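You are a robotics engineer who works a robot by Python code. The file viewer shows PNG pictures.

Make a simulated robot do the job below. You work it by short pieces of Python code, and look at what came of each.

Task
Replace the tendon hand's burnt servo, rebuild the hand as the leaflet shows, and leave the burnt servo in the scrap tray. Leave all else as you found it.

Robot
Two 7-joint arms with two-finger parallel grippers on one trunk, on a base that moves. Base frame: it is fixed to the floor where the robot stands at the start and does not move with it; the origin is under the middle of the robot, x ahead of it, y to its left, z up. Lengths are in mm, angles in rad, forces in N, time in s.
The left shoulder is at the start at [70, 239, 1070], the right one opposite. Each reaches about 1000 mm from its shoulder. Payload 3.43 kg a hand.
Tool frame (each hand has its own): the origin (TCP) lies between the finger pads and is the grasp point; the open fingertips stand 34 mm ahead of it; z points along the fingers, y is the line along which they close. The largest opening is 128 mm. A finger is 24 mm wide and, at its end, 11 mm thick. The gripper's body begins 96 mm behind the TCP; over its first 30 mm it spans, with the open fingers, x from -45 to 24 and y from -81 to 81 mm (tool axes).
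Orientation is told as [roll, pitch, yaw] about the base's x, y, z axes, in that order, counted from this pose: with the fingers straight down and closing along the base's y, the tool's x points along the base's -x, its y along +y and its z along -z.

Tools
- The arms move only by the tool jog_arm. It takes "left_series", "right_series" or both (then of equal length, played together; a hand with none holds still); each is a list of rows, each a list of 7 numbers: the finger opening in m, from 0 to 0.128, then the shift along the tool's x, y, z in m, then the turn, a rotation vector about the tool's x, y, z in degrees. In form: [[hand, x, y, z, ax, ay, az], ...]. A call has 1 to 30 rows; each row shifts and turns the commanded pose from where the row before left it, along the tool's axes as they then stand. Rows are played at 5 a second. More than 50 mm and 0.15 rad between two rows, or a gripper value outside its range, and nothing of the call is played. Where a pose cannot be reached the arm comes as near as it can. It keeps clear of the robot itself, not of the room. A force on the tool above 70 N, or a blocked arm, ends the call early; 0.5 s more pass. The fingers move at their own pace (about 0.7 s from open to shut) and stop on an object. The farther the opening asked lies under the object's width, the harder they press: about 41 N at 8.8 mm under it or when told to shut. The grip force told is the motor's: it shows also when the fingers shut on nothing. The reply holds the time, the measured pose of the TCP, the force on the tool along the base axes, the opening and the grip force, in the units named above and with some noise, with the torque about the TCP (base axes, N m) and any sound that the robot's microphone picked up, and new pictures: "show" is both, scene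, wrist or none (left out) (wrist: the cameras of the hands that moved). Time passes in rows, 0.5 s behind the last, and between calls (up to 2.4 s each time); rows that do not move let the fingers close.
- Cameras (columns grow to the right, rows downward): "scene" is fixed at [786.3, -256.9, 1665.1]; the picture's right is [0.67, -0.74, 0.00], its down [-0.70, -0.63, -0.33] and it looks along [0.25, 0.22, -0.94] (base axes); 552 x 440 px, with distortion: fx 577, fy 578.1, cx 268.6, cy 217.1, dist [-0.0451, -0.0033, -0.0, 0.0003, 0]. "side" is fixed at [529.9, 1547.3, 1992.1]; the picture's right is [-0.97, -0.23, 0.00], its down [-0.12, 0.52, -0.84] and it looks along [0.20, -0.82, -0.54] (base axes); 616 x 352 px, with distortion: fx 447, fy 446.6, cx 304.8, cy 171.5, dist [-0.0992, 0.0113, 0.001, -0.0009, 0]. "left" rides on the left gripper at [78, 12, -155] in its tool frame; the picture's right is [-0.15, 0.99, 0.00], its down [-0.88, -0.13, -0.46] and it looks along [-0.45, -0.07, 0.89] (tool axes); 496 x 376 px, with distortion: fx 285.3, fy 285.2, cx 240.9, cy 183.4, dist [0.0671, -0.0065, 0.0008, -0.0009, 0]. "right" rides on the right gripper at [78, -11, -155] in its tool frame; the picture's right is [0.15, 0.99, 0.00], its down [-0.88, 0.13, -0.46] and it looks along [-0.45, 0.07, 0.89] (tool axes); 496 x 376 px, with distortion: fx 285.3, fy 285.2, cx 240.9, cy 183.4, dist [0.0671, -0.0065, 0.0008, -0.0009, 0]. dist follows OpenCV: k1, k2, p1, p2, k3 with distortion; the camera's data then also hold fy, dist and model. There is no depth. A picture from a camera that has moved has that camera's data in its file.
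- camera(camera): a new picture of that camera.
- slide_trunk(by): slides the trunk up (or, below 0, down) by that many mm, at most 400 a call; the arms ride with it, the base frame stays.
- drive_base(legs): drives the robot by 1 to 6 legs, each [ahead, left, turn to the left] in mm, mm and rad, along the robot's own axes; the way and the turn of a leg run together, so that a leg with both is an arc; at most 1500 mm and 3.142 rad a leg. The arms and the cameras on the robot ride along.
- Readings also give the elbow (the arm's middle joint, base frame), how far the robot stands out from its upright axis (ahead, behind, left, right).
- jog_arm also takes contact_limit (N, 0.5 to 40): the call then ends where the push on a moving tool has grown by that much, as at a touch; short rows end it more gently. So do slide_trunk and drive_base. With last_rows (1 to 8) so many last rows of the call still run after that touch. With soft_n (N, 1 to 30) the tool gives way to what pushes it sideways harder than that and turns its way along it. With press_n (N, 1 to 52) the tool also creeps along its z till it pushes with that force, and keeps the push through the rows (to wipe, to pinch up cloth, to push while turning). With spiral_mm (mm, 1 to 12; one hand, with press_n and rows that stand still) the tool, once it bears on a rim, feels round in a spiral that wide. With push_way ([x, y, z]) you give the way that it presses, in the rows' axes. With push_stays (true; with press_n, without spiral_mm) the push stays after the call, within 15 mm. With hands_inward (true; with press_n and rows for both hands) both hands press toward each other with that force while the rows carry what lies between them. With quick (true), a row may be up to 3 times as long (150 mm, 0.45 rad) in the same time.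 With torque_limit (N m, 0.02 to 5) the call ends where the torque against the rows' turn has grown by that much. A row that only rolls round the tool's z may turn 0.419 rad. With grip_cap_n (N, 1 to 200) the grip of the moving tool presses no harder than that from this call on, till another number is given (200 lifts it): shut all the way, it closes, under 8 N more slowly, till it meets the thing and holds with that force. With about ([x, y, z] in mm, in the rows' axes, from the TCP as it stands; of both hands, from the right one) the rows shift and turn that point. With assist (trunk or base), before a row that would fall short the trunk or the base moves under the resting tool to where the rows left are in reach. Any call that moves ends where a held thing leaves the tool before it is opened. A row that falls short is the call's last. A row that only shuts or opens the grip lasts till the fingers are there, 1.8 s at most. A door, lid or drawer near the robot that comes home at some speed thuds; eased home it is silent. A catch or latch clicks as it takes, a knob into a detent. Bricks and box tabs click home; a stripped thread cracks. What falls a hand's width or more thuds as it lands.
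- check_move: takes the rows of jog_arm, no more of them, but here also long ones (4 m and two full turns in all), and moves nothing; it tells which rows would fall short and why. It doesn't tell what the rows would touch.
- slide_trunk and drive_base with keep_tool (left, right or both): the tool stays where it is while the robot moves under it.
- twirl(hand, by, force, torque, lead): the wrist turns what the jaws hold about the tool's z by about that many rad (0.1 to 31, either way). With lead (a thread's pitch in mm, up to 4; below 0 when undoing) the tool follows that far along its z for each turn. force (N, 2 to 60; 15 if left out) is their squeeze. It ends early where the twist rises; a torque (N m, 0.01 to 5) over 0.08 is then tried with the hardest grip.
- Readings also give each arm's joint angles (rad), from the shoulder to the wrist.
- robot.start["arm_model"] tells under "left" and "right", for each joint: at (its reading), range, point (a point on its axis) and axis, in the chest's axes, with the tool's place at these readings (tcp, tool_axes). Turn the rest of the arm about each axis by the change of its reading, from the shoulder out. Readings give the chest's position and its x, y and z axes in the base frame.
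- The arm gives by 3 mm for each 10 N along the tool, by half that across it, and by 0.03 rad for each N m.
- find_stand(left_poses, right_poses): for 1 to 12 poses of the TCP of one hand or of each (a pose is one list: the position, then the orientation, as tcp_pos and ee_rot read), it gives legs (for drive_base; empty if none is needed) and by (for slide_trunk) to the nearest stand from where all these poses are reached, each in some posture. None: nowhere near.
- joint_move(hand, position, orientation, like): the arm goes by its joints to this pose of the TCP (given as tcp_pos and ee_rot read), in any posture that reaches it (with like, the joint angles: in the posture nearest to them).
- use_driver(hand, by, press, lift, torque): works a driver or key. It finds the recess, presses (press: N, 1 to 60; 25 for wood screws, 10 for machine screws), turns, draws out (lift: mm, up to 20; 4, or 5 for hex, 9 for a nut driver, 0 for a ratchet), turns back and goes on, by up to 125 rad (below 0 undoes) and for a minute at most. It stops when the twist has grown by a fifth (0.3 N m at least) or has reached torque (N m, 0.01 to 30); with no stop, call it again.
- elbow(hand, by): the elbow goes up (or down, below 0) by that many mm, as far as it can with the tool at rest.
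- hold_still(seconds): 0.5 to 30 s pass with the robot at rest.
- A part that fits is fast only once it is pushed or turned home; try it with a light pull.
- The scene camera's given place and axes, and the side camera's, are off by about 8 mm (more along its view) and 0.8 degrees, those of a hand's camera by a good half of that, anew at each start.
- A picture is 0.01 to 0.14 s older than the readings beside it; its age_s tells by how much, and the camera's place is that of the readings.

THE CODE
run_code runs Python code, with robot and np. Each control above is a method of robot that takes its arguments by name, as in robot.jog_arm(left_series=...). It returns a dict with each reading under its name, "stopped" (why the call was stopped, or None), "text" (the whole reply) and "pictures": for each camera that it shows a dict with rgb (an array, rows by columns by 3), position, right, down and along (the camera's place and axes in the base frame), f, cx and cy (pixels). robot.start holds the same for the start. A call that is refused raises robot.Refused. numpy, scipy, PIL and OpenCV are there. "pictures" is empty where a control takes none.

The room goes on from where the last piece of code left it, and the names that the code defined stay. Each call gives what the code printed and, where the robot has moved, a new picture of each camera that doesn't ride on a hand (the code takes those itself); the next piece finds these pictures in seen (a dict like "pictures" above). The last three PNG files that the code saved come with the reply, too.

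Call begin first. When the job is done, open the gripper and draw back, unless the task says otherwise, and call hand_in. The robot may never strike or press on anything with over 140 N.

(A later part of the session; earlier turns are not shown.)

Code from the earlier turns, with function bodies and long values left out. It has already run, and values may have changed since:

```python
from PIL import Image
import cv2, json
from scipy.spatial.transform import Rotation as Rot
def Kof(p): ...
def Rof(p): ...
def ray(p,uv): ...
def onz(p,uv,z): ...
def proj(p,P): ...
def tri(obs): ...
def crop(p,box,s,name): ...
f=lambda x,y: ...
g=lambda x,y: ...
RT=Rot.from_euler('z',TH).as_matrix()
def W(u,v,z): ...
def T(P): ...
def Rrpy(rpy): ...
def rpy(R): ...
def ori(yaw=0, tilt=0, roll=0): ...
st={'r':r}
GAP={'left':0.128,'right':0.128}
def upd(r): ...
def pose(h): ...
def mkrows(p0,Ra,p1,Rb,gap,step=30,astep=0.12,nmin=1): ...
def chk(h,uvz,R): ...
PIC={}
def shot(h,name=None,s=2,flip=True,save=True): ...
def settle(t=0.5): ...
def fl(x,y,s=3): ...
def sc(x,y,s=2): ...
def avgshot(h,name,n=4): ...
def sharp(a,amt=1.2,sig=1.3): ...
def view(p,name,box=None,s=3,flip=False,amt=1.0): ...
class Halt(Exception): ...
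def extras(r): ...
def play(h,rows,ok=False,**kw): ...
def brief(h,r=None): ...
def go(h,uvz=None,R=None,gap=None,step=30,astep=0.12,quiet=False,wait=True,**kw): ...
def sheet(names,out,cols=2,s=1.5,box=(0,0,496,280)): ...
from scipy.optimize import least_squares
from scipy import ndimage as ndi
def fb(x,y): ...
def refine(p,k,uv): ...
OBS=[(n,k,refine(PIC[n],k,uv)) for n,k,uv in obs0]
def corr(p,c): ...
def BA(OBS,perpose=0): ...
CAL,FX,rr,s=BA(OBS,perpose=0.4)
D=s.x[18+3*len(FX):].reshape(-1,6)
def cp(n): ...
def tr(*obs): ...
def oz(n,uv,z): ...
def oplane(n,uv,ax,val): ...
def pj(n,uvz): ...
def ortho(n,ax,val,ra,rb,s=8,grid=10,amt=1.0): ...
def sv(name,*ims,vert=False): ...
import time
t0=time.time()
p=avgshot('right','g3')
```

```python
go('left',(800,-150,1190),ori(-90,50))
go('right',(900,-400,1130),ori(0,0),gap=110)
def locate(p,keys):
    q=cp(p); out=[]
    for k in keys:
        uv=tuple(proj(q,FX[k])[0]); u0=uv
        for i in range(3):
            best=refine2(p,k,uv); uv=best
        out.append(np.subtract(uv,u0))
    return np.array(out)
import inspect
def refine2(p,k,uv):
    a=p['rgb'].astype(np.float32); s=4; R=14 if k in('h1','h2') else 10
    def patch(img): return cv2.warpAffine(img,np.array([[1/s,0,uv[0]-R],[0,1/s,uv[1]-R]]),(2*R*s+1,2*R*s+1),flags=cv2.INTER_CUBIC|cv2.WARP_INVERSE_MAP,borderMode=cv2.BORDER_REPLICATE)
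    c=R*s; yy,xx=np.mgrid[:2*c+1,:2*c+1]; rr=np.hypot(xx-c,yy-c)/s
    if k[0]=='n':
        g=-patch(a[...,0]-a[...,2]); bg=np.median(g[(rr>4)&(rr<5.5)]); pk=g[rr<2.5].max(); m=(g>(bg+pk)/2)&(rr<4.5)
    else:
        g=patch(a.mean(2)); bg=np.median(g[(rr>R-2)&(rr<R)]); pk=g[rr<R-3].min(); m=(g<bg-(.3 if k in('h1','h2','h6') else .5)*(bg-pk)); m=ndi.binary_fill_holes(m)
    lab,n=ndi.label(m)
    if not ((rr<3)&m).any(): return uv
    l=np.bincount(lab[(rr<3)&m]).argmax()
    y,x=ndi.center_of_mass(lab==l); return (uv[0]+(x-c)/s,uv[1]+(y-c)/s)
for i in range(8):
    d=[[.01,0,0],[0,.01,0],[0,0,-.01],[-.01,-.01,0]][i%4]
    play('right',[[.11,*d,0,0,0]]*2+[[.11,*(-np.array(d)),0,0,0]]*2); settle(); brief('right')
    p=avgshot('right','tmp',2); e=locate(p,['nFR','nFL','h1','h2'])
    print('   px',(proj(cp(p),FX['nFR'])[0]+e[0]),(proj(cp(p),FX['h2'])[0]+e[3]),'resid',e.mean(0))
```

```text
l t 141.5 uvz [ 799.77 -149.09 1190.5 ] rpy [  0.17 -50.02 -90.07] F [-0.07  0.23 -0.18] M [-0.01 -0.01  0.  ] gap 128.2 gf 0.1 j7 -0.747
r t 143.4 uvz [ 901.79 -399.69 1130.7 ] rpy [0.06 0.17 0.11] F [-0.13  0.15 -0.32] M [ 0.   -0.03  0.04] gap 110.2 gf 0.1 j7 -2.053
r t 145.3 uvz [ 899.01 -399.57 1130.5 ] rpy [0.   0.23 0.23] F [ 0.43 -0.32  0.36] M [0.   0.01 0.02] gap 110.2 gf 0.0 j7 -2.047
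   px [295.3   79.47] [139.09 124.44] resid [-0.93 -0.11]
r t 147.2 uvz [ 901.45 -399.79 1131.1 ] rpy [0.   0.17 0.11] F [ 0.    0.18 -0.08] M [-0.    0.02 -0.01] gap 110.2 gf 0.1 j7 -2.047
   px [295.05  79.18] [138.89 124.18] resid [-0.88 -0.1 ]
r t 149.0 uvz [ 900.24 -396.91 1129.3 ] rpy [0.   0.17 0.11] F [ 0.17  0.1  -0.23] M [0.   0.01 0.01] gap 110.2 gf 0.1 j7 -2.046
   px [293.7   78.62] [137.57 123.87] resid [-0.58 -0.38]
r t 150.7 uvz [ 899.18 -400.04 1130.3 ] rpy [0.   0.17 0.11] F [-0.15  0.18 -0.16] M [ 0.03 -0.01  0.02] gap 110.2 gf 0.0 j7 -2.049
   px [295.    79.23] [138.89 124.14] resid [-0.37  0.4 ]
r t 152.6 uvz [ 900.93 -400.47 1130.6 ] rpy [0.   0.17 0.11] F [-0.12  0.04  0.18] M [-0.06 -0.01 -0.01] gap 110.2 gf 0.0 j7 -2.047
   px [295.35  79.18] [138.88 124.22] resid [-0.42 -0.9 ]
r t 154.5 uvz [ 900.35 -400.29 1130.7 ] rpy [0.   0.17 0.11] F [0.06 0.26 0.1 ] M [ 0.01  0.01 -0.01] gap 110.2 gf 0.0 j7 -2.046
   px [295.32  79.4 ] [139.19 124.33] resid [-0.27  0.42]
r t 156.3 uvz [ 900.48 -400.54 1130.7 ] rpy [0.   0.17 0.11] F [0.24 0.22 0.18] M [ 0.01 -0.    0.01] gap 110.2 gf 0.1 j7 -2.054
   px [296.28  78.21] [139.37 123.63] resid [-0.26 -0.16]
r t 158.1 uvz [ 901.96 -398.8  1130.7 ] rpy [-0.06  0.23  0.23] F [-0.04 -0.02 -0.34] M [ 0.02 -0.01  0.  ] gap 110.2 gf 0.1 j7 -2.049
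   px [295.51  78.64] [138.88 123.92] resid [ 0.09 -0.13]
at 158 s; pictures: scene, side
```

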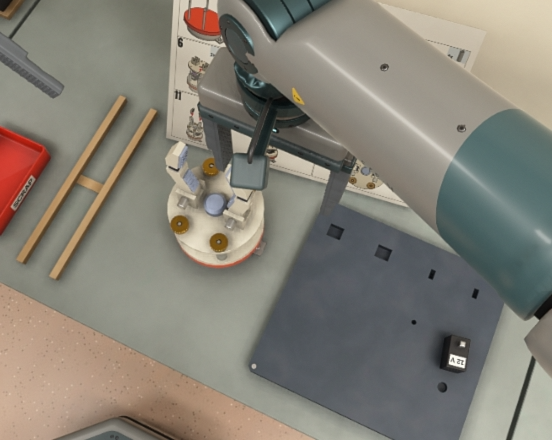

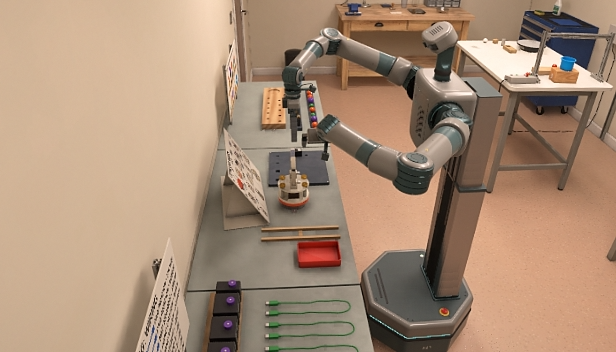

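```python
CMD={h:pose(h) for h in('left','right')}
def apply_rows(P,rows):
    p,R=P; p=p.copy()
    for r in rows:
        p=p+R@np.array(r[1:4])*1000; R=R@Rot.from_rotvec(np.radians(r[4:7])).as_matrix()
    return p,R
def resync(h): CMD[h]=pose(h)
def fuse(h,g=0.3):
    p,R=CMD[h]; pm,Rm=pose(h); F=np.array(st['r'].get(h+'_mean force',st['r'][h+'_contact_force']))
    if np.linalg.norm(pm-p)>5: print('resync',T(pm-p)); resync(h); return
    if np.linalg.norm(F)>2: return
    CMD[h]=(p+g*(pm-p),R@Rot.from_rotvec(g*Rot.from_matrix(R.T@Rm).as_rotvec()).as_matrix())
def play(h,rows,ok=False,**kw):
    for i in range(0,len(rows),30):
        r=upd(robot.jog_arm(**{h+'_series':rows[i:i+30]},**kw)); GAP[h]=rows[i:i+30][-1][0]
        CMD[h]=apply_rows(CMD[h],rows[i:i+30])
        ex=extras(r)
        if ex: print('EXTRA',ex)
        if any(k in kw for k in('press_n','soft_n')): resync(h)
        if r['stopped'] or any('reach' in k for k in ex):
            print('STOPPED',r['stopped']); settle(); resync(h)
            if not ok: brief(h); raise Halt()
            break
    return r
def go(h,uvz=None,R=None,gap=None,step=30,astep=0.12,quiet=False,wait=True,free=True,**kw):
    p0,Ra=CMD[h]; p1=p0 if uvz is None else W(*uvz); Rb=Ra if R is None else R
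    r=play(h,mkrows(p0,Ra,p1,Rb,GAP[h] if gap is None else gap/1000,step,astep),**kw)
    if wait:
        settle()
        if free: fuse(h)
    if not quiet: brief(h)
    return r
def rel(h,d,**kw): kw.setdefault('free',False); return go(h,T(CMD[h][0])+np.array(d,float),**kw)
def grip(h,gap,n=2,**kw):
    r=play(h,[[gap/1000,0,0,0,0,0,0]]*n,**kw); settle(); brief(h); return r
def cur(h): return T(CMD[h][0])
C0=np.array([907.85,-308.75])
go('left',(790,-150,1060),ori(-45,45))
go('right',(907.7,-354,1120),ori(-90,0),gap=45)
go('left',(800,-230,1020),ori(-40,55))
go('right',(907.7,-354,1052),step=10,contact_limit=5)
p=avgshot('left','t1'); view(p,'t1',(60,0,430,260),3,True)
p=avgshot('right','t2'); view(p,'t2',(120,40,380,260),4)
```

```text
l t 160.6 uvz [ 789.93 -150.15 1060.5 ] rpy [  0.11 -45.03 -45.15] F [ 0.    0.22 -0.02] M [-0.   -0.01 -0.01] gap 128.2 gf 0.0 j7 0.963
r t 164.4 uvz [ 905.76 -354.77 1118.9 ] rpy [  0.11   0.06 -89.61] F [-0.11 -0.09 -0.18] M [ 0.02 -0.03  0.  ] gap 45.2 gf 0.0 j7 -0.503
l t 166.3 uvz [ 800.54 -230.72 1020.8 ] rpy [ -0.11 -54.77 -39.99] F [-0.15  0.06  0.32] M [ 0.02 -0.01 -0.01] gap 128.2 gf 0.1 j7 1.288
r t 170.1 uvz [ 908.23 -354.91 1050.6 ] rpy [  0.11   0.11 -89.61] F [-0.15 -0.39 -0.14] M [0.   0.01 0.02] gap 45.2 gf 0.0 j7 -0.469
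at 170 s; pictures: scene, side, t1.png, t2.png
```

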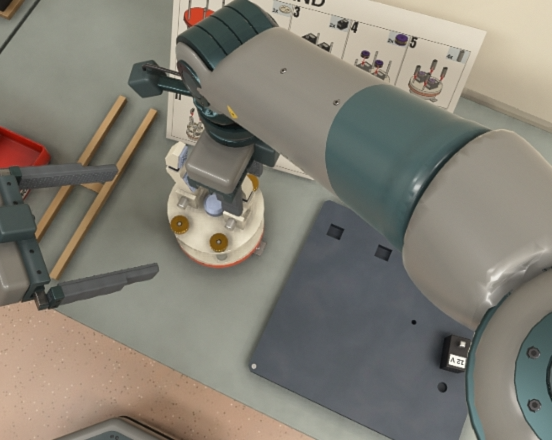

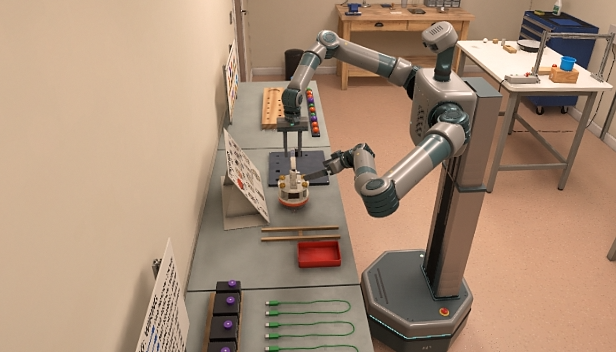

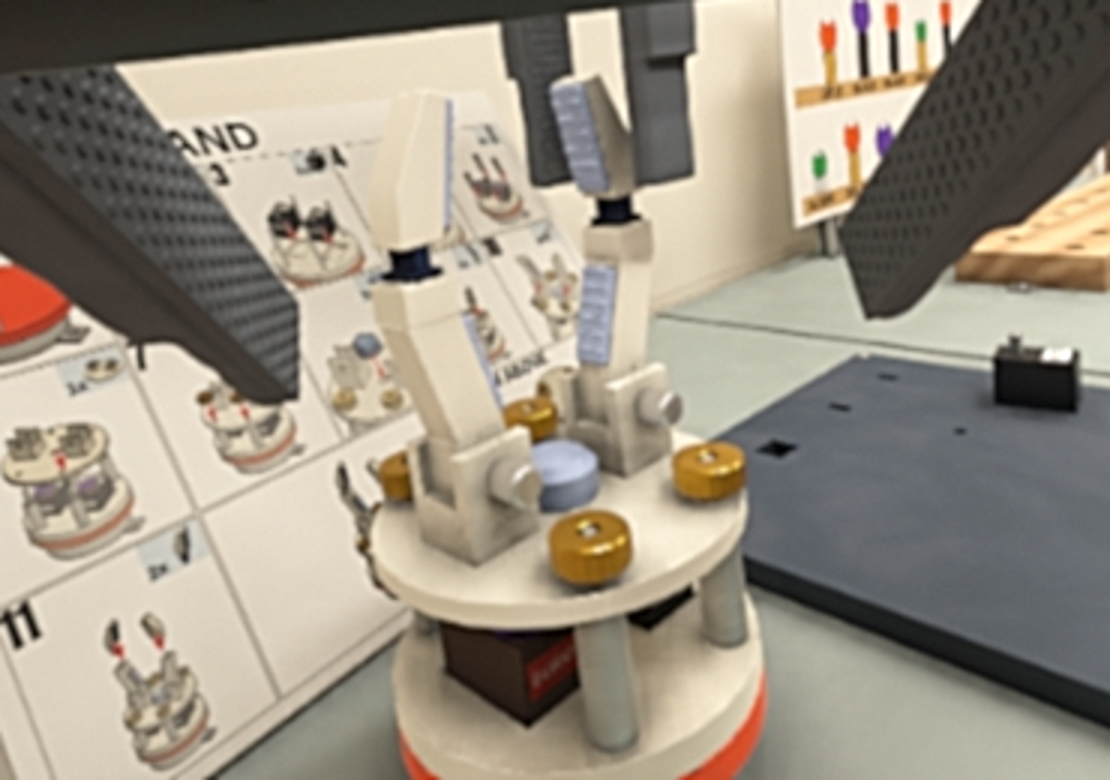

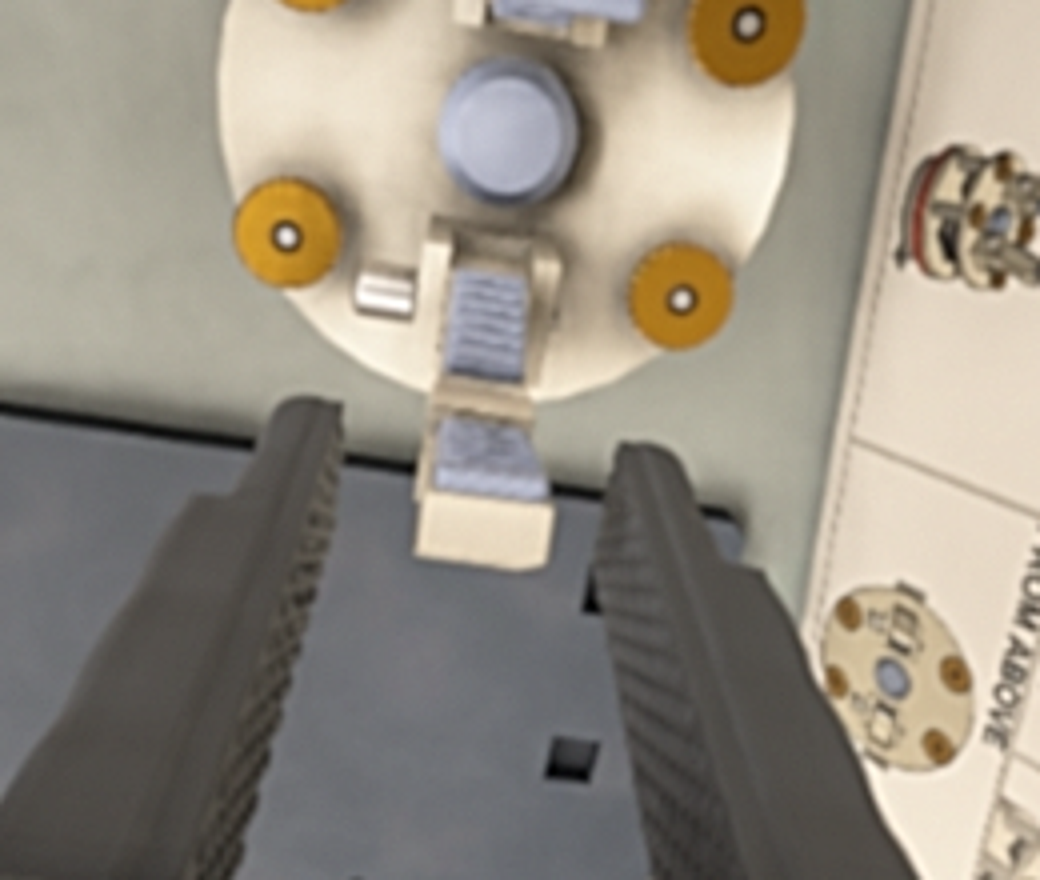

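```python
go('right',(907.7,-354,1052),ori(-90.2,0))
grip('right',24)
grip('right',0,grip_cap_n=30)
REC={}; REC['tipR']=(pose('right'),CMD['right']); avgshot('right','tipR_in'); avgshot('left','tipR_inL')
for i in range(6):
    rel('right',(0,0,1.5))
    if abs(st['r']['right_mean force'][2])>25: break
p=avgshot('left','t1'); view(p,'t1',(140,90,340,260),5,True)
```

```text
r t 171.2 uvz [ 907.94 -354.82 1050.8 ] rpy [  0.11   0.   -90.24] F [ 0.29  0.23 -0.01] M [ 0.01 -0.01  0.03] gap 45.2 gf 0.0 j7 -0.463
r t 172.5 uvz [ 908.25 -354.49 1050.9 ] rpy [  0.11   0.   -90.24] F [-0.    0.23 -0.27] M [ 0.   -0.03 -0.02] gap 24.0 gf 0.1 j7 -0.464
r t 173.8 uvz [ 906.96 -354.94 1050.3 ] rpy [  0.     0.   -90.24] F [ 0.63  0.19 -0.24] M [ 0.03 -0.01 -0.01] gap 17.1 gf 27.5 j7 -0.463
r t 174.9 uvz [ 909.05 -353.59 1051.7 ] rpy [  0.06  -0.06 -90.18] F [-0.29 -0.03 -2.26] M [0.02 0.02 0.02] gap 17.1 gf 26.6 j7 -0.466
r t 175.9 uvz [ 908.73 -353.6  1051.8 ] rpy [  0.06   0.   -90.18] F [ 0.74  0.67 -5.64] M [-0.01  0.   -0.03] gap 17.1 gf 26.8 j7 -0.464
r t 176.8 uvz [ 907.91 -353.55 1052.1 ] rpy [ -0.11   0.11 -90.18] F [ 0.69  0.62 -8.2 ] M [ 0.1  -0.02 -0.01] gap 17.1 gf 27.0 j7 -0.463
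r t 177.9 uvz [ 907.34 -354.74 1054.6 ] rpy [ -0.11   0.11 -90.18] F [ 0.34  1.34 -9.2 ] M [ 0.09 -0.04 -0.03] gap 17.1 gf 27.3 j7 -0.463
r t 178.9 uvz [ 907.39 -353.19 1055.3 ] rpy [ -0.23   0.11 -90.18] F [-0.86  1.07 -8.76] M [0.1  0.06 0.03] gap 17.1 gf 26.3 j7 -0.469
EXTRA {'heard': 'pop'}
r t 180.2 uvz [ 907.09 -353.51 1060.7 ] rpy [ -0.06  -0.11 -90.3 ] F [-0.15 -0.35  0.62] M [-0.01 -0.02 -0.01] gap 17.1 gf 26.9 j7 -0.469
at 180 s; pictures: scene, side, t1.png
```

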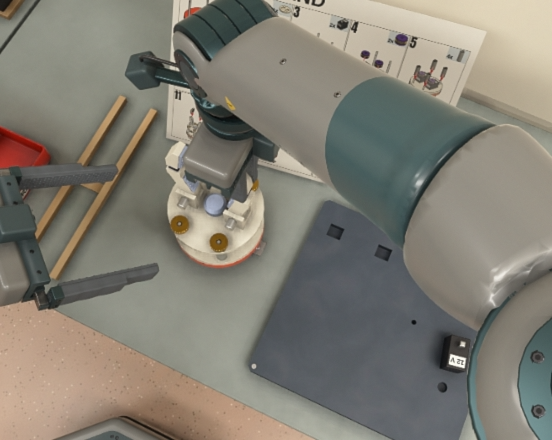

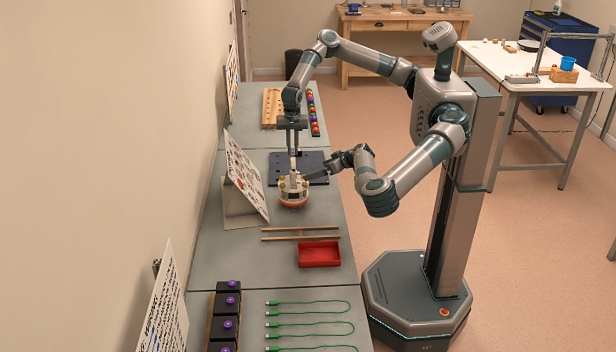

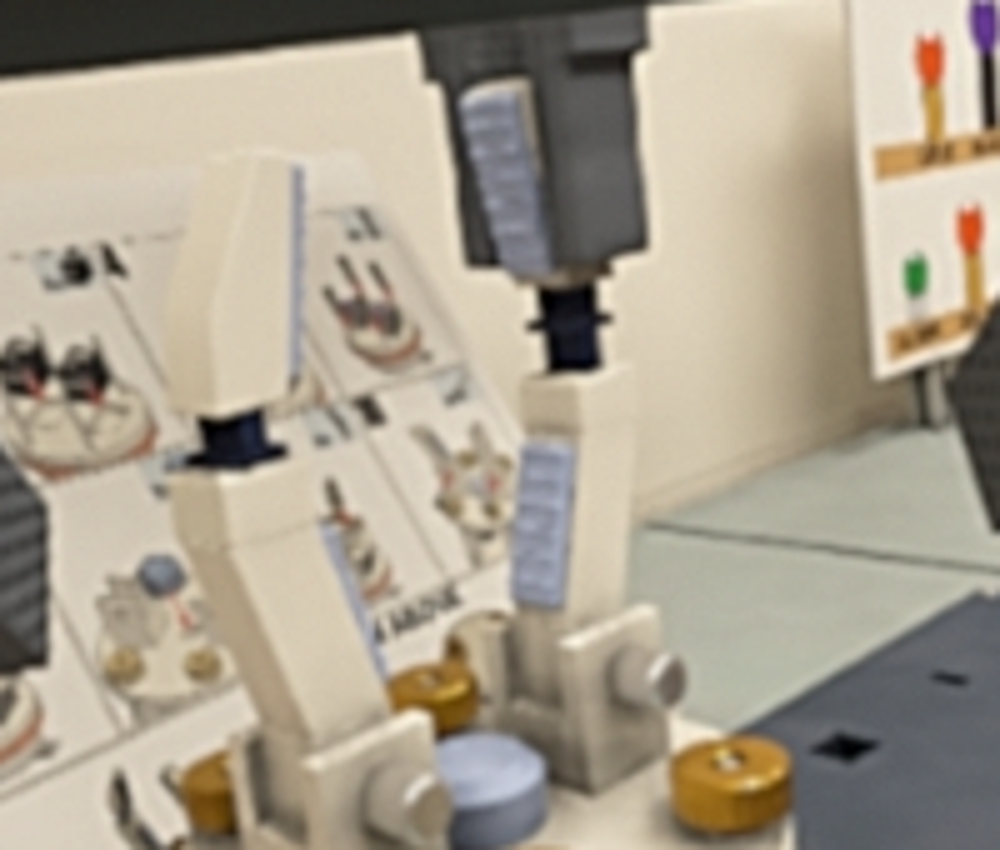

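```python
rel('right',(0,0,14),step=4,free=True)
p=avgshot('left','t1'); view(p,'t1',(140,90,340,260),5,True)
avgshot('right','tipR_up')
sv('o1',ortho('t1',0,908,(-320,-390),(1070,980),10),ortho('t1',1,-356,(940,870),(1070,980),10))
```

```text
r t 181.9 uvz [ 907.64 -354.41 1074.  ] rpy [ -0.06  -0.11 -90.3 ] F [ 0.15  0.16 -0.23] M [-0.03  0.02  0.  ] gap 17.1 gf 26.6 j7 -0.476
at 182 s; pictures: scene, side, t1.png, o1.png
```

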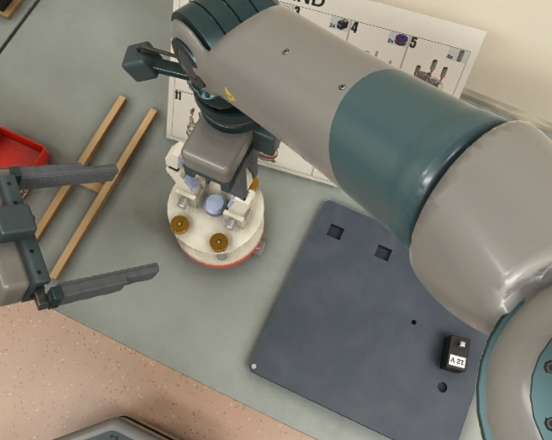

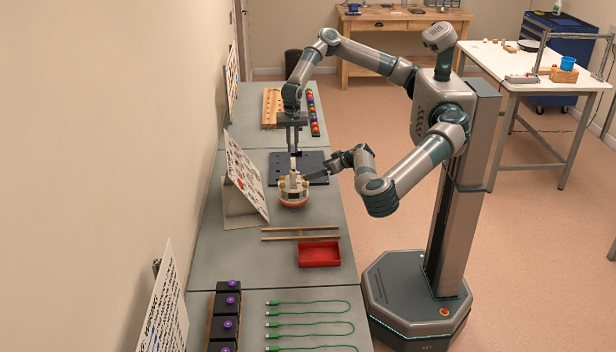

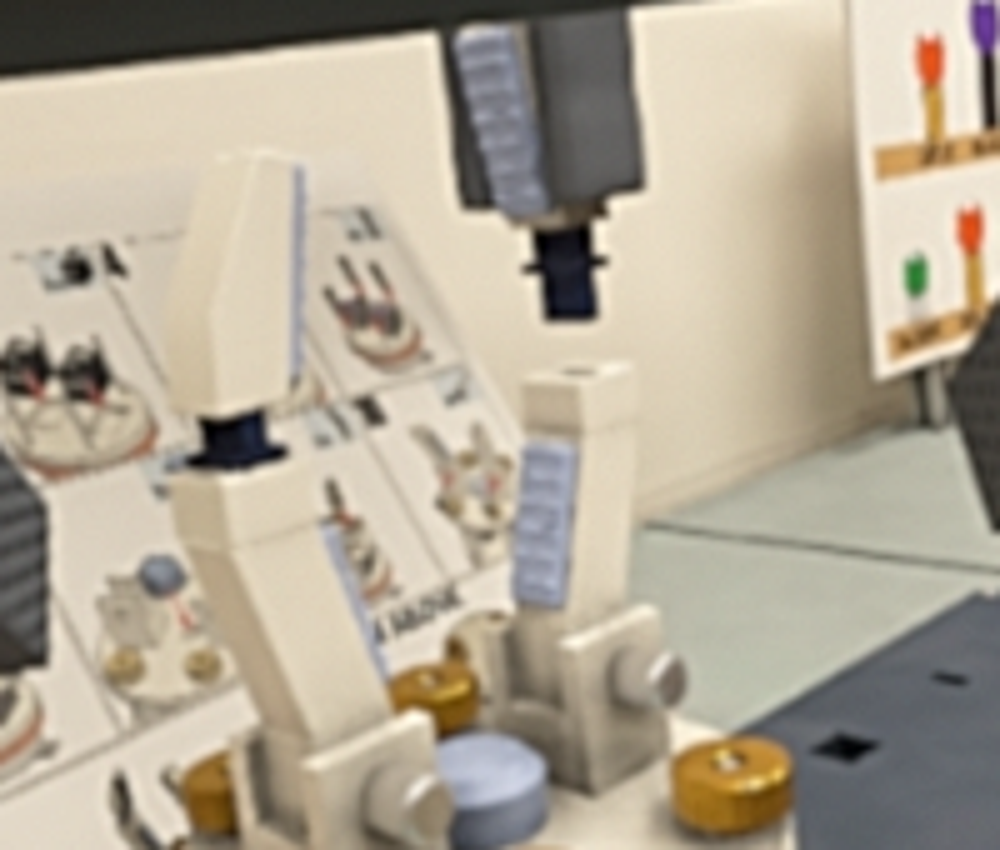

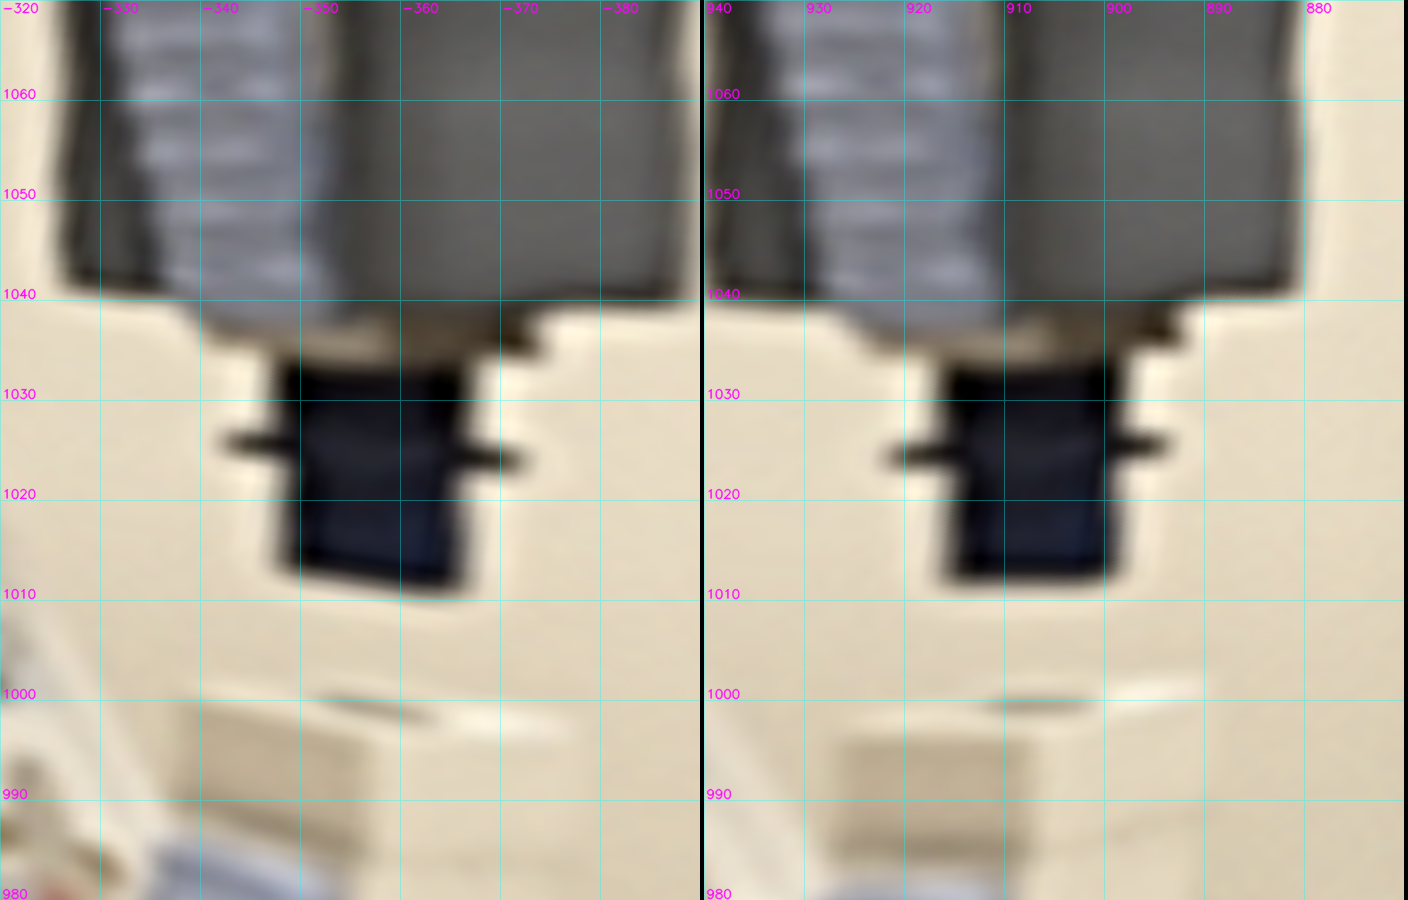

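```python
def refine3(p,k,uv,dist):
    a=p['rgb'].astype(np.float32); s=4; ppm=285/dist
    rad={'h1':15,'h2':15,'h3':11,'h4':11,'h5':7,'h6':10,'s':6,'n':7}.get(k,None) or {'s':6,'n':7}[k[0]]
    R=int(np.ceil(rad*ppm))+2
    def patch(img): return cv2.warpAffine(img,np.array([[1/s,0,uv[0]-R],[0,1/s,uv[1]-R]]),(2*R*s+1,2*R*s+1),flags=cv2.INTER_CUBIC|cv2.WARP_INVERSE_MAP,borderMode=cv2.BORDER_REPLICATE)
    c=R*s; yy,xx=np.mgrid[:2*c+1,:2*c+1]; rr=np.hypot(xx-c,yy-c)/s/ppm
    if k[0]=='n':
        g=-patch(a[...,0]-a[...,2]); bg=np.median(g[(rr>5)&(rr<7)]); pk=g[rr<3].max(); m=(g>(bg+pk)/2)&(rr<6)
    elif k[0]=='s':
        g=patch(a.mean(2)); pk=g[rr<3].max(); bg=np.percentile(g[rr<7],15); m=(g>bg+.6*(pk-bg))&(rr<5)
    else:
        g=patch(a.mean(2)); bg=np.median(g[(rr>rad-1)&(rr<rad+1)]); pk=g[rr<rad-3].min(); m=(g<bg-(.3 if k in('h1','h2','h6') else .5)*(bg-pk)); m=ndi.binary_fill_holes(m)
    lab,n=ndi.label(m)
    if not ((rr<3)&m).any(): return None
    l=np.bincount(lab[(rr<3)&m]).argmax()
    y,x=ndi.center_of_mass(lab==l); return (uv[0]+(x-c)/s,uv[1]+(y-c)/s)
def vloc(h,keys,name='tmp',n=2,verbose=True):
    # true TCP (table frame) by sight of known features; height and orientation from readings
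    p=avgshot(h,name,n); q=cp(p); ds=[]
    for k in keys:
        uv=tuple(proj(q,FX[k])[0]); dist=np.dot(FX[k]-q['position'],q['along'])
        if not(6<uv[0]<490 and 6<uv[1]<260): continue
        for i in range(3):
            if uv is not None: uv=refine3(p,k,uv,dist)
        if uv is None: continue
        d=T(FX[k]-onz(q,uv,FX[k][2]))[:2]; ds.append(d)
        if verbose: print('  ',k,np.round(uv,1),d)
    d=np.median(ds,0); P=T(p['pose'][0])+[*d,0]
    if verbose: print('  by sight',P,'cmd',cur(h))
    return P
go('right',(907.7,-370,1110))
go('right',(976.1,-620,1060))
go('right',(976.1,-701.1,930))
vloc('right',['h2','h3','h5','sBR'])
go('right',(976.1,-701.1,884),step=10)
vloc('right',['h3','h5','sBR'],'t2'); view(PIC['t2'],'t2',(60,0,430,260),3)
```

```text
r t 183.4 uvz [ 905.67 -369.71 1109.2 ] rpy [ -0.06  -0.11 -90.3 ] F [-0.16 -0.08 -0.23] M [-0.   -0.01 -0.03] gap 17.1 gf 27.3 j7 -0.504
r t 186.7 uvz [ 976.67 -620.82 1059.1 ] rpy [ -0.06   0.   -90.3 ] F [ 0.17  0.31 -0.18] M [ 0.02  0.01 -0.01] gap 17.1 gf 26.9 j7 -0.998
r t 189.0 uvz [ 977.61 -702.91  929.7 ] rpy [ -0.06   0.   -90.3 ] F [-0.21 -0.59 -0.28] M [ 0.   -0.02  0.  ] gap 17.1 gf 27.1 j7 -1.171
   h3 [249.1  46.3] [-0.76 -0.6 ]
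   h5 [150.1  28.8] [-1.   -0.45]
   sBR [268.7 169.8] [-1.33 -1.08]
  by sight [ 976.6  -703.52  929.7 ] cmd [ 976.55 -701.64  929.91]
r t 191.0 uvz [ 975.05 -700.67  882.9 ] rpy [ -0.06   0.   -90.3 ] F [-0.07 -0.07 -0.04] M [-0.    0.02 -0.02] gap 17.1 gf 27.6 j7 -1.183
   h3 [251.6  52.5] [-0.96 -0.63]
   h5 [131.7  31.4] [-1.45 -0.38]
   sBR [268.  196.2] [3.21 1.09]
  by sight [ 974.09 -701.04  882.9 ] cmd [ 975.79 -700.97  883.67]
at 191 s; pictures: scene, side, t2.png
```

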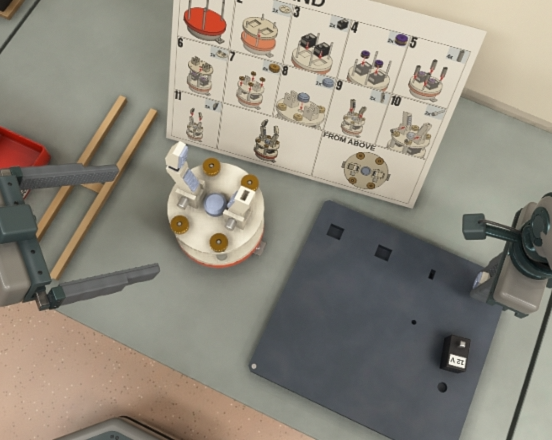

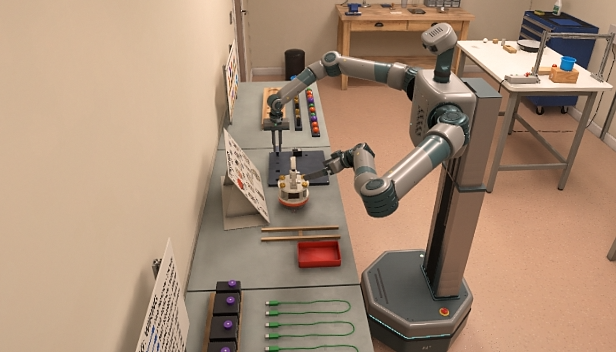

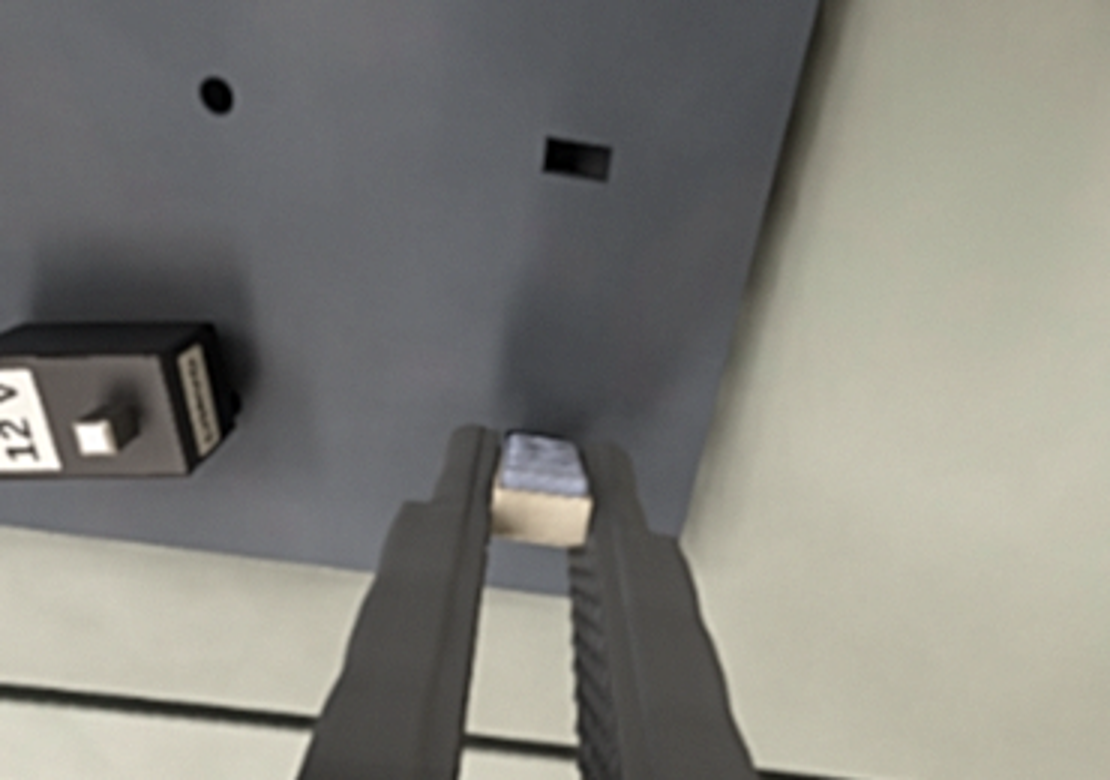

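```python
def tproj(n,pts):
    p=PIC[n]; P,R=p['pose']; return proj(cp(p),P+(R@np.atleast_2d(np.array(pts,float)).T).T)
print(tproj('g3',[(12,0,32.5),(12,0,34),(12,0,0),(12,0,-50),(12,11,32.5),(12,-11,32.5)]))
g=PIC['g3']['rgb'].astype(float).mean(2)
for row in (150,160,200,240): print(row,np.round(g[row-2:row+3,228:253].mean(0)).astype(int))
print(np.round(g[138:152,236:245].mean(1)))
view(PIC['g3'],'g3',(210,130,270,190),14)
```

```text
[[240.64 144.17]
 [240.64 143.42]
 [240.68 163.31]
 [240.76 210.9 ]
 [256.76 146.47]
 [224.38 141.82]]
150 [ 97  99 101 103 103 102  98  96 100 104 104 103 102 103 103 102  99  94  95 100 104 104 105 106 109]
160 [ 96  98 101 103 103 101  97  99 104 106 104 102 102 103 103 102 101  97  94  96 101 103 104 104 104]
200 [ 99 100  98  93  88  88  96 100  99  99  99  99  99  99  99  99  98  96  91  86  86  90  94  97  99]
240 [89 86 82 82 86 89 89 89 89 89 89 89 90 90 89 89 88 87 86 82 75 74 77 82 86]
[139. 138. 136. 134. 134. 134. 130. 117. 106. 103. 102. 102. 102. 102.]
at 191 s; pictures: g3.png
```

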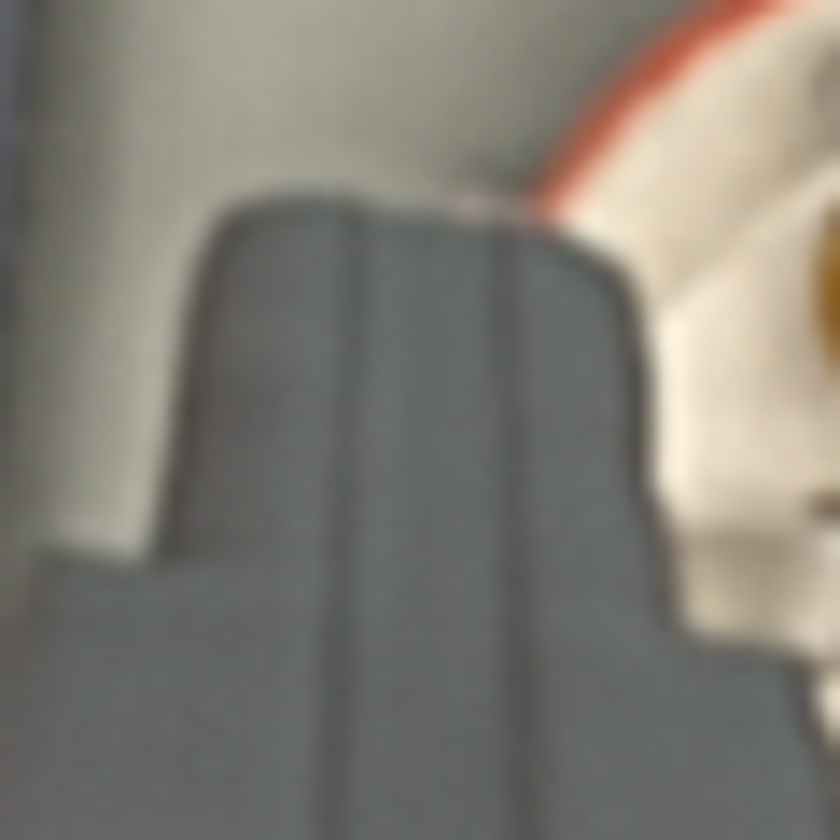

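```python
def addobs(n,keys):
    p=PIC[n]; q=cp(p)
    for k in keys:
        uv=tuple(proj(q,FX[k])[0]); dist=np.dot(FX[k]-q['position'],q['along'])
        for i in range(3):
            if uv is not None: uv=refine3(p,k,uv,dist)
        if uv is not None: OBS.append((n,k,uv))
PIC['k1']=PIC['t2']; PIC['k2']=PIC['tmp']
addobs('k1',['h3','h5']); addobs('k2',['h3','h5','sBR']); addobs('tipR_in',['nFR','nBR','nBL']); addobs('g3',['nFR','nFL','nBL','h1'])
SEAM=np.array([(12,0,22),(12,0,-40),(12,0,-68)],float); SEAMC=np.array([240.15,240.0,239.85])
def BA2(OBS):
    keys=sorted({k for n,k,uv in OBS}); names=sorted({n for n,k,uv in OBS}); cams=['left','right','scene']
    X0=np.array([FX[k] for k in keys])
    by={n:([keys.index(k) for m,k,uv in OBS if m==n],np.array([uv for m,k,uv in OBS if m==n])) for n in names}
    hi=[i for i,k in enumerate(keys) if k[0]=='h']; ni=[i for i,k in enumerate(keys) if k[0]=='n']
    g=PIC['g3']; SP=g['pose'][0]+(g['pose'][1]@SEAM.T).T
    def res(x,raw=False):
        C=x[:18].reshape(3,6); X=x[18:18+3*len(keys)].reshape(-1,3); D=x[18+3*len(keys):].reshape(-1,6); out=[]
        for i,n in enumerate(names):
            c=C[cams.index(PIC[n]['hand'])]+D[i]
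            out.append((proj(corr(PIC[n],c),X[by[n][0]])-by[n][1]).ravel())
        if raw: return dict(zip(names,out))
        out=[o/0.17 for o in out]; out.append((C/[4,4,4,8,8,8]).ravel())
        out.append((D/np.array([.55,.55,.55,1,1,1])).ravel())
        out.append((X[hi,2]-X[hi,2].mean())/.1); out.append((X[ni,2]-X[ni,2].mean())/.1)
        out.append((proj(corr(g,C[1]),SP)[:,0]-SEAMC)/.2)
        return np.concatenate(out)
    x0=np.r_[np.concatenate([CAL[c] for c in cams]),X0.ravel(),np.zeros(6*len(names))]
    s=least_squares(res,x0,loss='soft_l1',f_scale=2)
    rr=res(s.x,True); print('rms px',np.sqrt(np.mean(np.concatenate(list(rr.values()))**2)))
    C=dict(zip(cams,s.x[:18].reshape(3,6))); X=dict(zip(keys,s.x[18:18+3*len(keys)].reshape(-1,3)))
    for c in cams: print(c,C[c])
    for k in keys: print(k,T(X[k]))
    return C,X
CAL,FX=BA2(OBS)
print(tproj('g3',SEAM),tproj('g3',[(12,0,32.5)]))
P=vloc('right',['h3','h5'])
```

```text
rms px 0.1235640441264709
left [ 1.09  3.87  2.68  5.5  10.66  0.18]
right [ 2.64 -1.75  6.81 -3.61 -0.4   0.12]
scene [ 6.14  4.42 -0.48  5.19 16.3  -4.66]
h1 [ 977.17 -474.3   815.71]
h2 [ 976.83 -554.24  815.65]
h3 [ 976.58 -634.02  815.49]
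h4 [ 976.18 -704.    815.55]
h5 [ 896.68 -633.66  815.47]
h6 [ 826.44 -703.3   815.59]
nBL [ 956.18 -278.7   920.68]
nBR [ 955.91 -338.84  920.62]
nFL [ 860.13 -278.39  920.91]
nFR [ 859.86 -338.49  920.68]
sBR [1013.03 -741.17  816.14]
sFL [ 740.45 -445.76  816.24]
[[240.27 149.44]
 [240.07 198.31]
 [239.89 237.73]] [[240.29 143.93]]
   h3 [251.7  52.5] [-1.05 -0.38]
   h5 [131.7  31.4] [-1.46 -0.2 ]
  by sight [ 973.8  -700.95  882.9 ] cmd [ 975.79 -700.97  883.67]
at 191 s; pictures: none, as the robot has not moved
```

```python
def servo(h,keys,target,tol=0.4,n=4):
    for i in range(n):
        P=vloc(h,keys,verbose=False); e=np.array(target)-P[:2]; print('   sight',P,'err',e)
        if np.abs(e).max()<tol: break
        rel(h,(e[0],e[1],0),quiet=True)
    return P
def down(h,dz,step=1.5,lim=6,quiet=False):
    # stepwise; stops when the upward force passes lim
    n=int(np.ceil(abs(dz)/step))
    for i in range(n):
        rel(h,(0,0,-dz/n),quiet=quiet)
        F=T(st['r'][h+'_mean force'])
        if abs(F[2])>lim or np.hypot(*F[:2])>10: return False
    return True
rel('right',(2,0,-3))
servo('right',['h3','h5'],(976.2,-700.9))
down('right',15,lim=4)
```

```text
r t 192.3 uvz [ 977.75 -701.08  880.7 ] rpy [ -0.06   0.   -90.3 ] F [-0.05  0.25 -0.12] M [0.   0.01 0.01] gap 17.1 gf 26.8 j7 -1.183
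   sight [ 978.79 -700.55  880.7 ] err [-2.59 -0.35]
   sight [ 976.11 -698.81  881.4 ] err [ 0.09 -2.09]
   sight [ 976.27 -702.71  880.2 ] err [-0.07  1.81]
   sight [ 977.21 -699.81  880.  ] err [-1.01 -1.09]
r t 197.6 uvz [ 974.94 -702.41  879.  ] rpy [ -0.06   0.   -90.3 ] F [ 0.12  0.22 -0.2 ] M [-0.01 -0.02  0.01] gap 17.1 gf 26.4 j7 -1.18
r t 198.6 uvz [ 975.48 -701.32  876.8 ] rpy [ -0.06   0.   -90.3 ] F [0.36 0.16 0.17] M [-0.    0.03  0.01] gap 17.1 gf 27.1 j7 -1.18
r t 199.7 uvz [ 974.33 -702.01  875.1 ] rpy [ -0.06   0.   -90.3 ] F [-0.11  0.29 -0.14] M [0.01 0.01 0.02] gap 17.1 gf 26.8 j7 -1.182
r t 200.8 uvz [ 975.35 -702.43  873.6 ] rpy [  0.    0.  -90.3] F [ 0.3   0.15 -0.37] M [ 0.   -0.02  0.02] gap 17.1 gf 27.2 j7 -1.182
r t 201.9 uvz [ 974.19 -701.76  871.5 ] rpy [ -0.06   0.   -90.3 ] F [ 0.34  0.01 -0.28] M [-0.01 -0.01  0.04] gap 17.1 gf 27.5 j7 -1.183
r t 203.0 uvz [ 974.75 -702.35  870.2 ] rpy [ -0.06   0.   -90.3 ] F [ 0.12 -0.15 -0.34] M [-0.02  0.01 -0.01] gap 17.1 gf 26.7 j7 -1.183
r t 203.7 uvz [ 973.72 -701.61  870.5 ] rpy [ -0.06   0.   -90.3 ] F [ 0.6  -0.1  -0.46] M [-0.02  0.01  0.04] gap 17.1 gf 26.9 j7 -1.183
r t 204.8 uvz [ 974.51 -701.75  868.9 ] rpy [ -0.06   0.   -90.3 ] F [ 0.42 -0.2  -0.26] M [-0.02 -0.03 -0.02] gap 17.1 gf 26.4 j7 -1.183
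r t 205.8 uvz [ 975.35 -702.43  867.6 ] rpy [ -0.06   0.   -90.3 ] F [ 0.21 -0.22 -0.28] M [-0.02 -0.03 -0.04] gap 17.1 gf 27.5 j7 -1.183
r t 206.7 uvz [ 975.39 -701.61  865.9 ] rpy [ -0.06   0.   -90.3 ] F [ 0.17 -0.14 -0.07] M [ 0.01 -0.01  0.  ] gap 17.1 gf 26.5 j7 -1.183
at 207 s; pictures: scene, side
```

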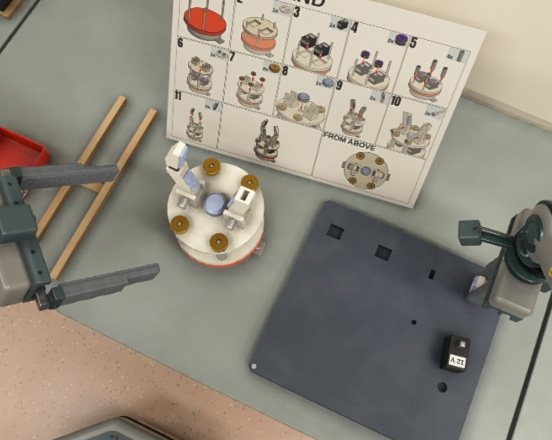

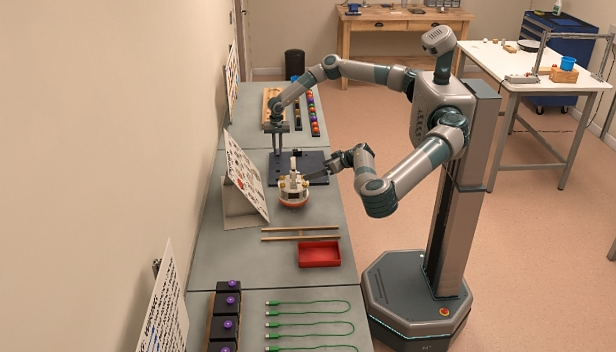

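```python
down('right',3,step=0.75,lim=2)
REC['tipR_mat']=(pose('right'),CMD['right']); print(vloc('right',['h3','h5'],'tipR_mat'))
```

```text
r t 207.7 uvz [ 975.39 -701.61  865.8 ] rpy [ -0.06   0.   -90.3 ] F [ 0.34 -0.14  2.39] M [-0.    0.02 -0.01] gap 17.1 gf 27.0 j7 -1.185
   h3 [254.7  51.9] [ 1.02 -0.11]
   h5 [123.9  28.8] [ 0.86 -0.12]
  by sight [ 976.33 -701.72  865.8 ] cmd [ 974.21 -702.69  864.92]
[ 976.33 -701.72  865.8 ]
at 208 s; pictures: scene, side
```

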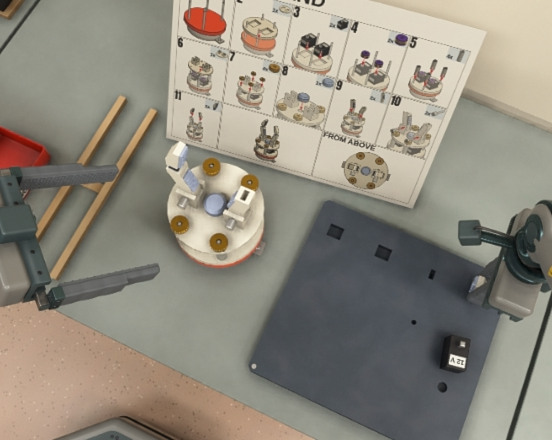

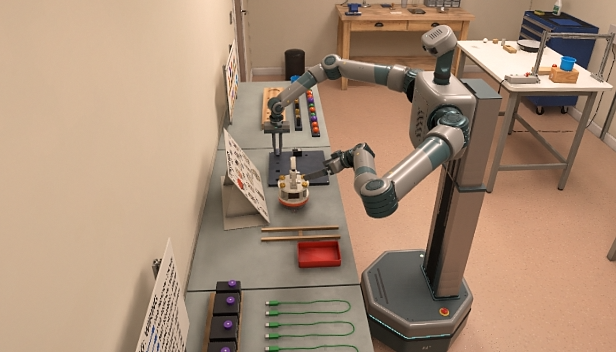

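```python
grip('right',24); grip('right',42)
rel('right',(0,0,70),step=15,free=True)
p=avgshot('right','t2'); view(p,'t2',(120,20,380,220),4)
go('right',(960,-600,900),ori(-90.2,0))
def sight(keys=['h2','h3','h5']): return vloc('right',keys,verbose=False)
P0=sight(); print(P0)
for name,kw in [('1row',dict(n=1,z=0)),('4rows',dict(n=4,z=0)),('1row+3',dict(n=1,z=3)),('8rows+2',dict(n=8,z=2))]:
    for d in [(2,0,0),(0,2,0),(-2,0,0),(0,-2,0)]:
        p0,Ra=CMD['right']; rows=mkrows(p0,Ra,p0+W(*d),Ra,GAP['right'],nmin=kw['n'])+[[GAP['right'],0,0,0,0,0,0]]*kw['z']
        play('right',rows); a=sight(); settle(); b=sight(); print(name,d,(a-cur('right'))[:2],(b-cur('right'))[:2],T(st['r']['chest position']))
```

```text
r t 209.1 uvz [ 974.64 -703.05  864.5 ] rpy [ -0.06   0.   -90.3 ] F [0.23 0.2  0.23] M [-0.04  0.03  0.  ] gap 24.3 gf 0.1 j7 -1.187
r t 210.7 uvz [ 975.04 -702.75  864.3 ] rpy [  0.11   0.29 -90.18] F [-0.12 -0.08 -0.13] M [-0.01  0.01  0.  ] gap 42.4 gf 0.1 j7 -1.189
r t 212.6 uvz [ 973.66 -701.81  934.9 ] rpy [  0.11   0.29 -90.18] F [ 0.06  0.18 -0.05] M [-0.   -0.01 -0.02] gap 42.4 gf 0.0 j7 -1.159
r t 214.5 uvz [ 959.27 -599.47  900.4 ] rpy [  0.11   0.29 -90.18] F [ 0.29 -0.14  0.1 ] M [ 0.   -0.02  0.03] gap 42.4 gf 0.0 j7 -0.897
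[ 959.77 -599.39  900.4 ]
1row (2, 0, 0) [1.14 0.58] [0.51 1.76] [ 274.11 -287.35 1288.6 ]
1row (0, 2, 0) [ 0.97 -0.42] [ 0.96 -0.46] [ 274.11 -287.35 1288.6 ]
1row (-2, 0, 0) [0.12 0.72] [0.41 0.29] [ 274.11 -287.35 1288.6 ]
1row (0, -2, 0) [-0.04  0.4 ] [0.48 0.06] [ 274.11 -287.35 1288.6 ]
4rows (2, 0, 0) [-0.75 -1.84] [-0.83 -1.61] [ 274.11 -287.35 1288.6 ]
4rows (0, 2, 0) [ 0.55 -0.32] [ 0.58 -0.37] [ 274.11 -287.35 1288.6 ]
4rows (-2, 0, 0) [-0.32  0.1 ] [-0.3  0.4] [ 274.11 -287.35 1288.6 ]
4rows (0, -2, 0) [-0.54 -1.85] [-0.48 -2.39] [ 274.11 -287.35 1288.6 ]
1row+3 (2, 0, 0) [ 0.99 -1.21] [ 0.97 -1.05] [ 274.11 -287.35 1288.6 ]
1row+3 (0, 2, 0) [ 0.84 -0.12] [0.67 0.14] [ 274.11 -287.35 1288.6 ]
1row+3 (-2, 0, 0) [2.78 0.49] [2.82 0.31] [ 274.11 -287.35 1288.6 ]
1row+3 (0, -2, 0) [ 1.27 -0.49] [ 1.22 -0.48] [ 274.11 -287.35 1288.6 ]
8rows+2 (2, 0, 0) [-0.8   0.05] [-0.72 -0.1 ] [ 274.11 -287.35 1288.6 ]
8rows+2 (0, 2, 0) [-0.78 -1.2 ] [-0.77 -1.23] [ 274.11 -287.35 1288.6 ]
8rows+2 (-2, 0, 0) [ 1.5  -0.58] [ 1.54 -0.61] [ 274.11 -287.35 1288.6 ]
8rows+2 (0, -2, 0) [-0.61  0.83] [-0.51  0.85] [ 274.11 -287.35 1288.6 ]
at 241 s; pictures: scene, side, t2.png
```

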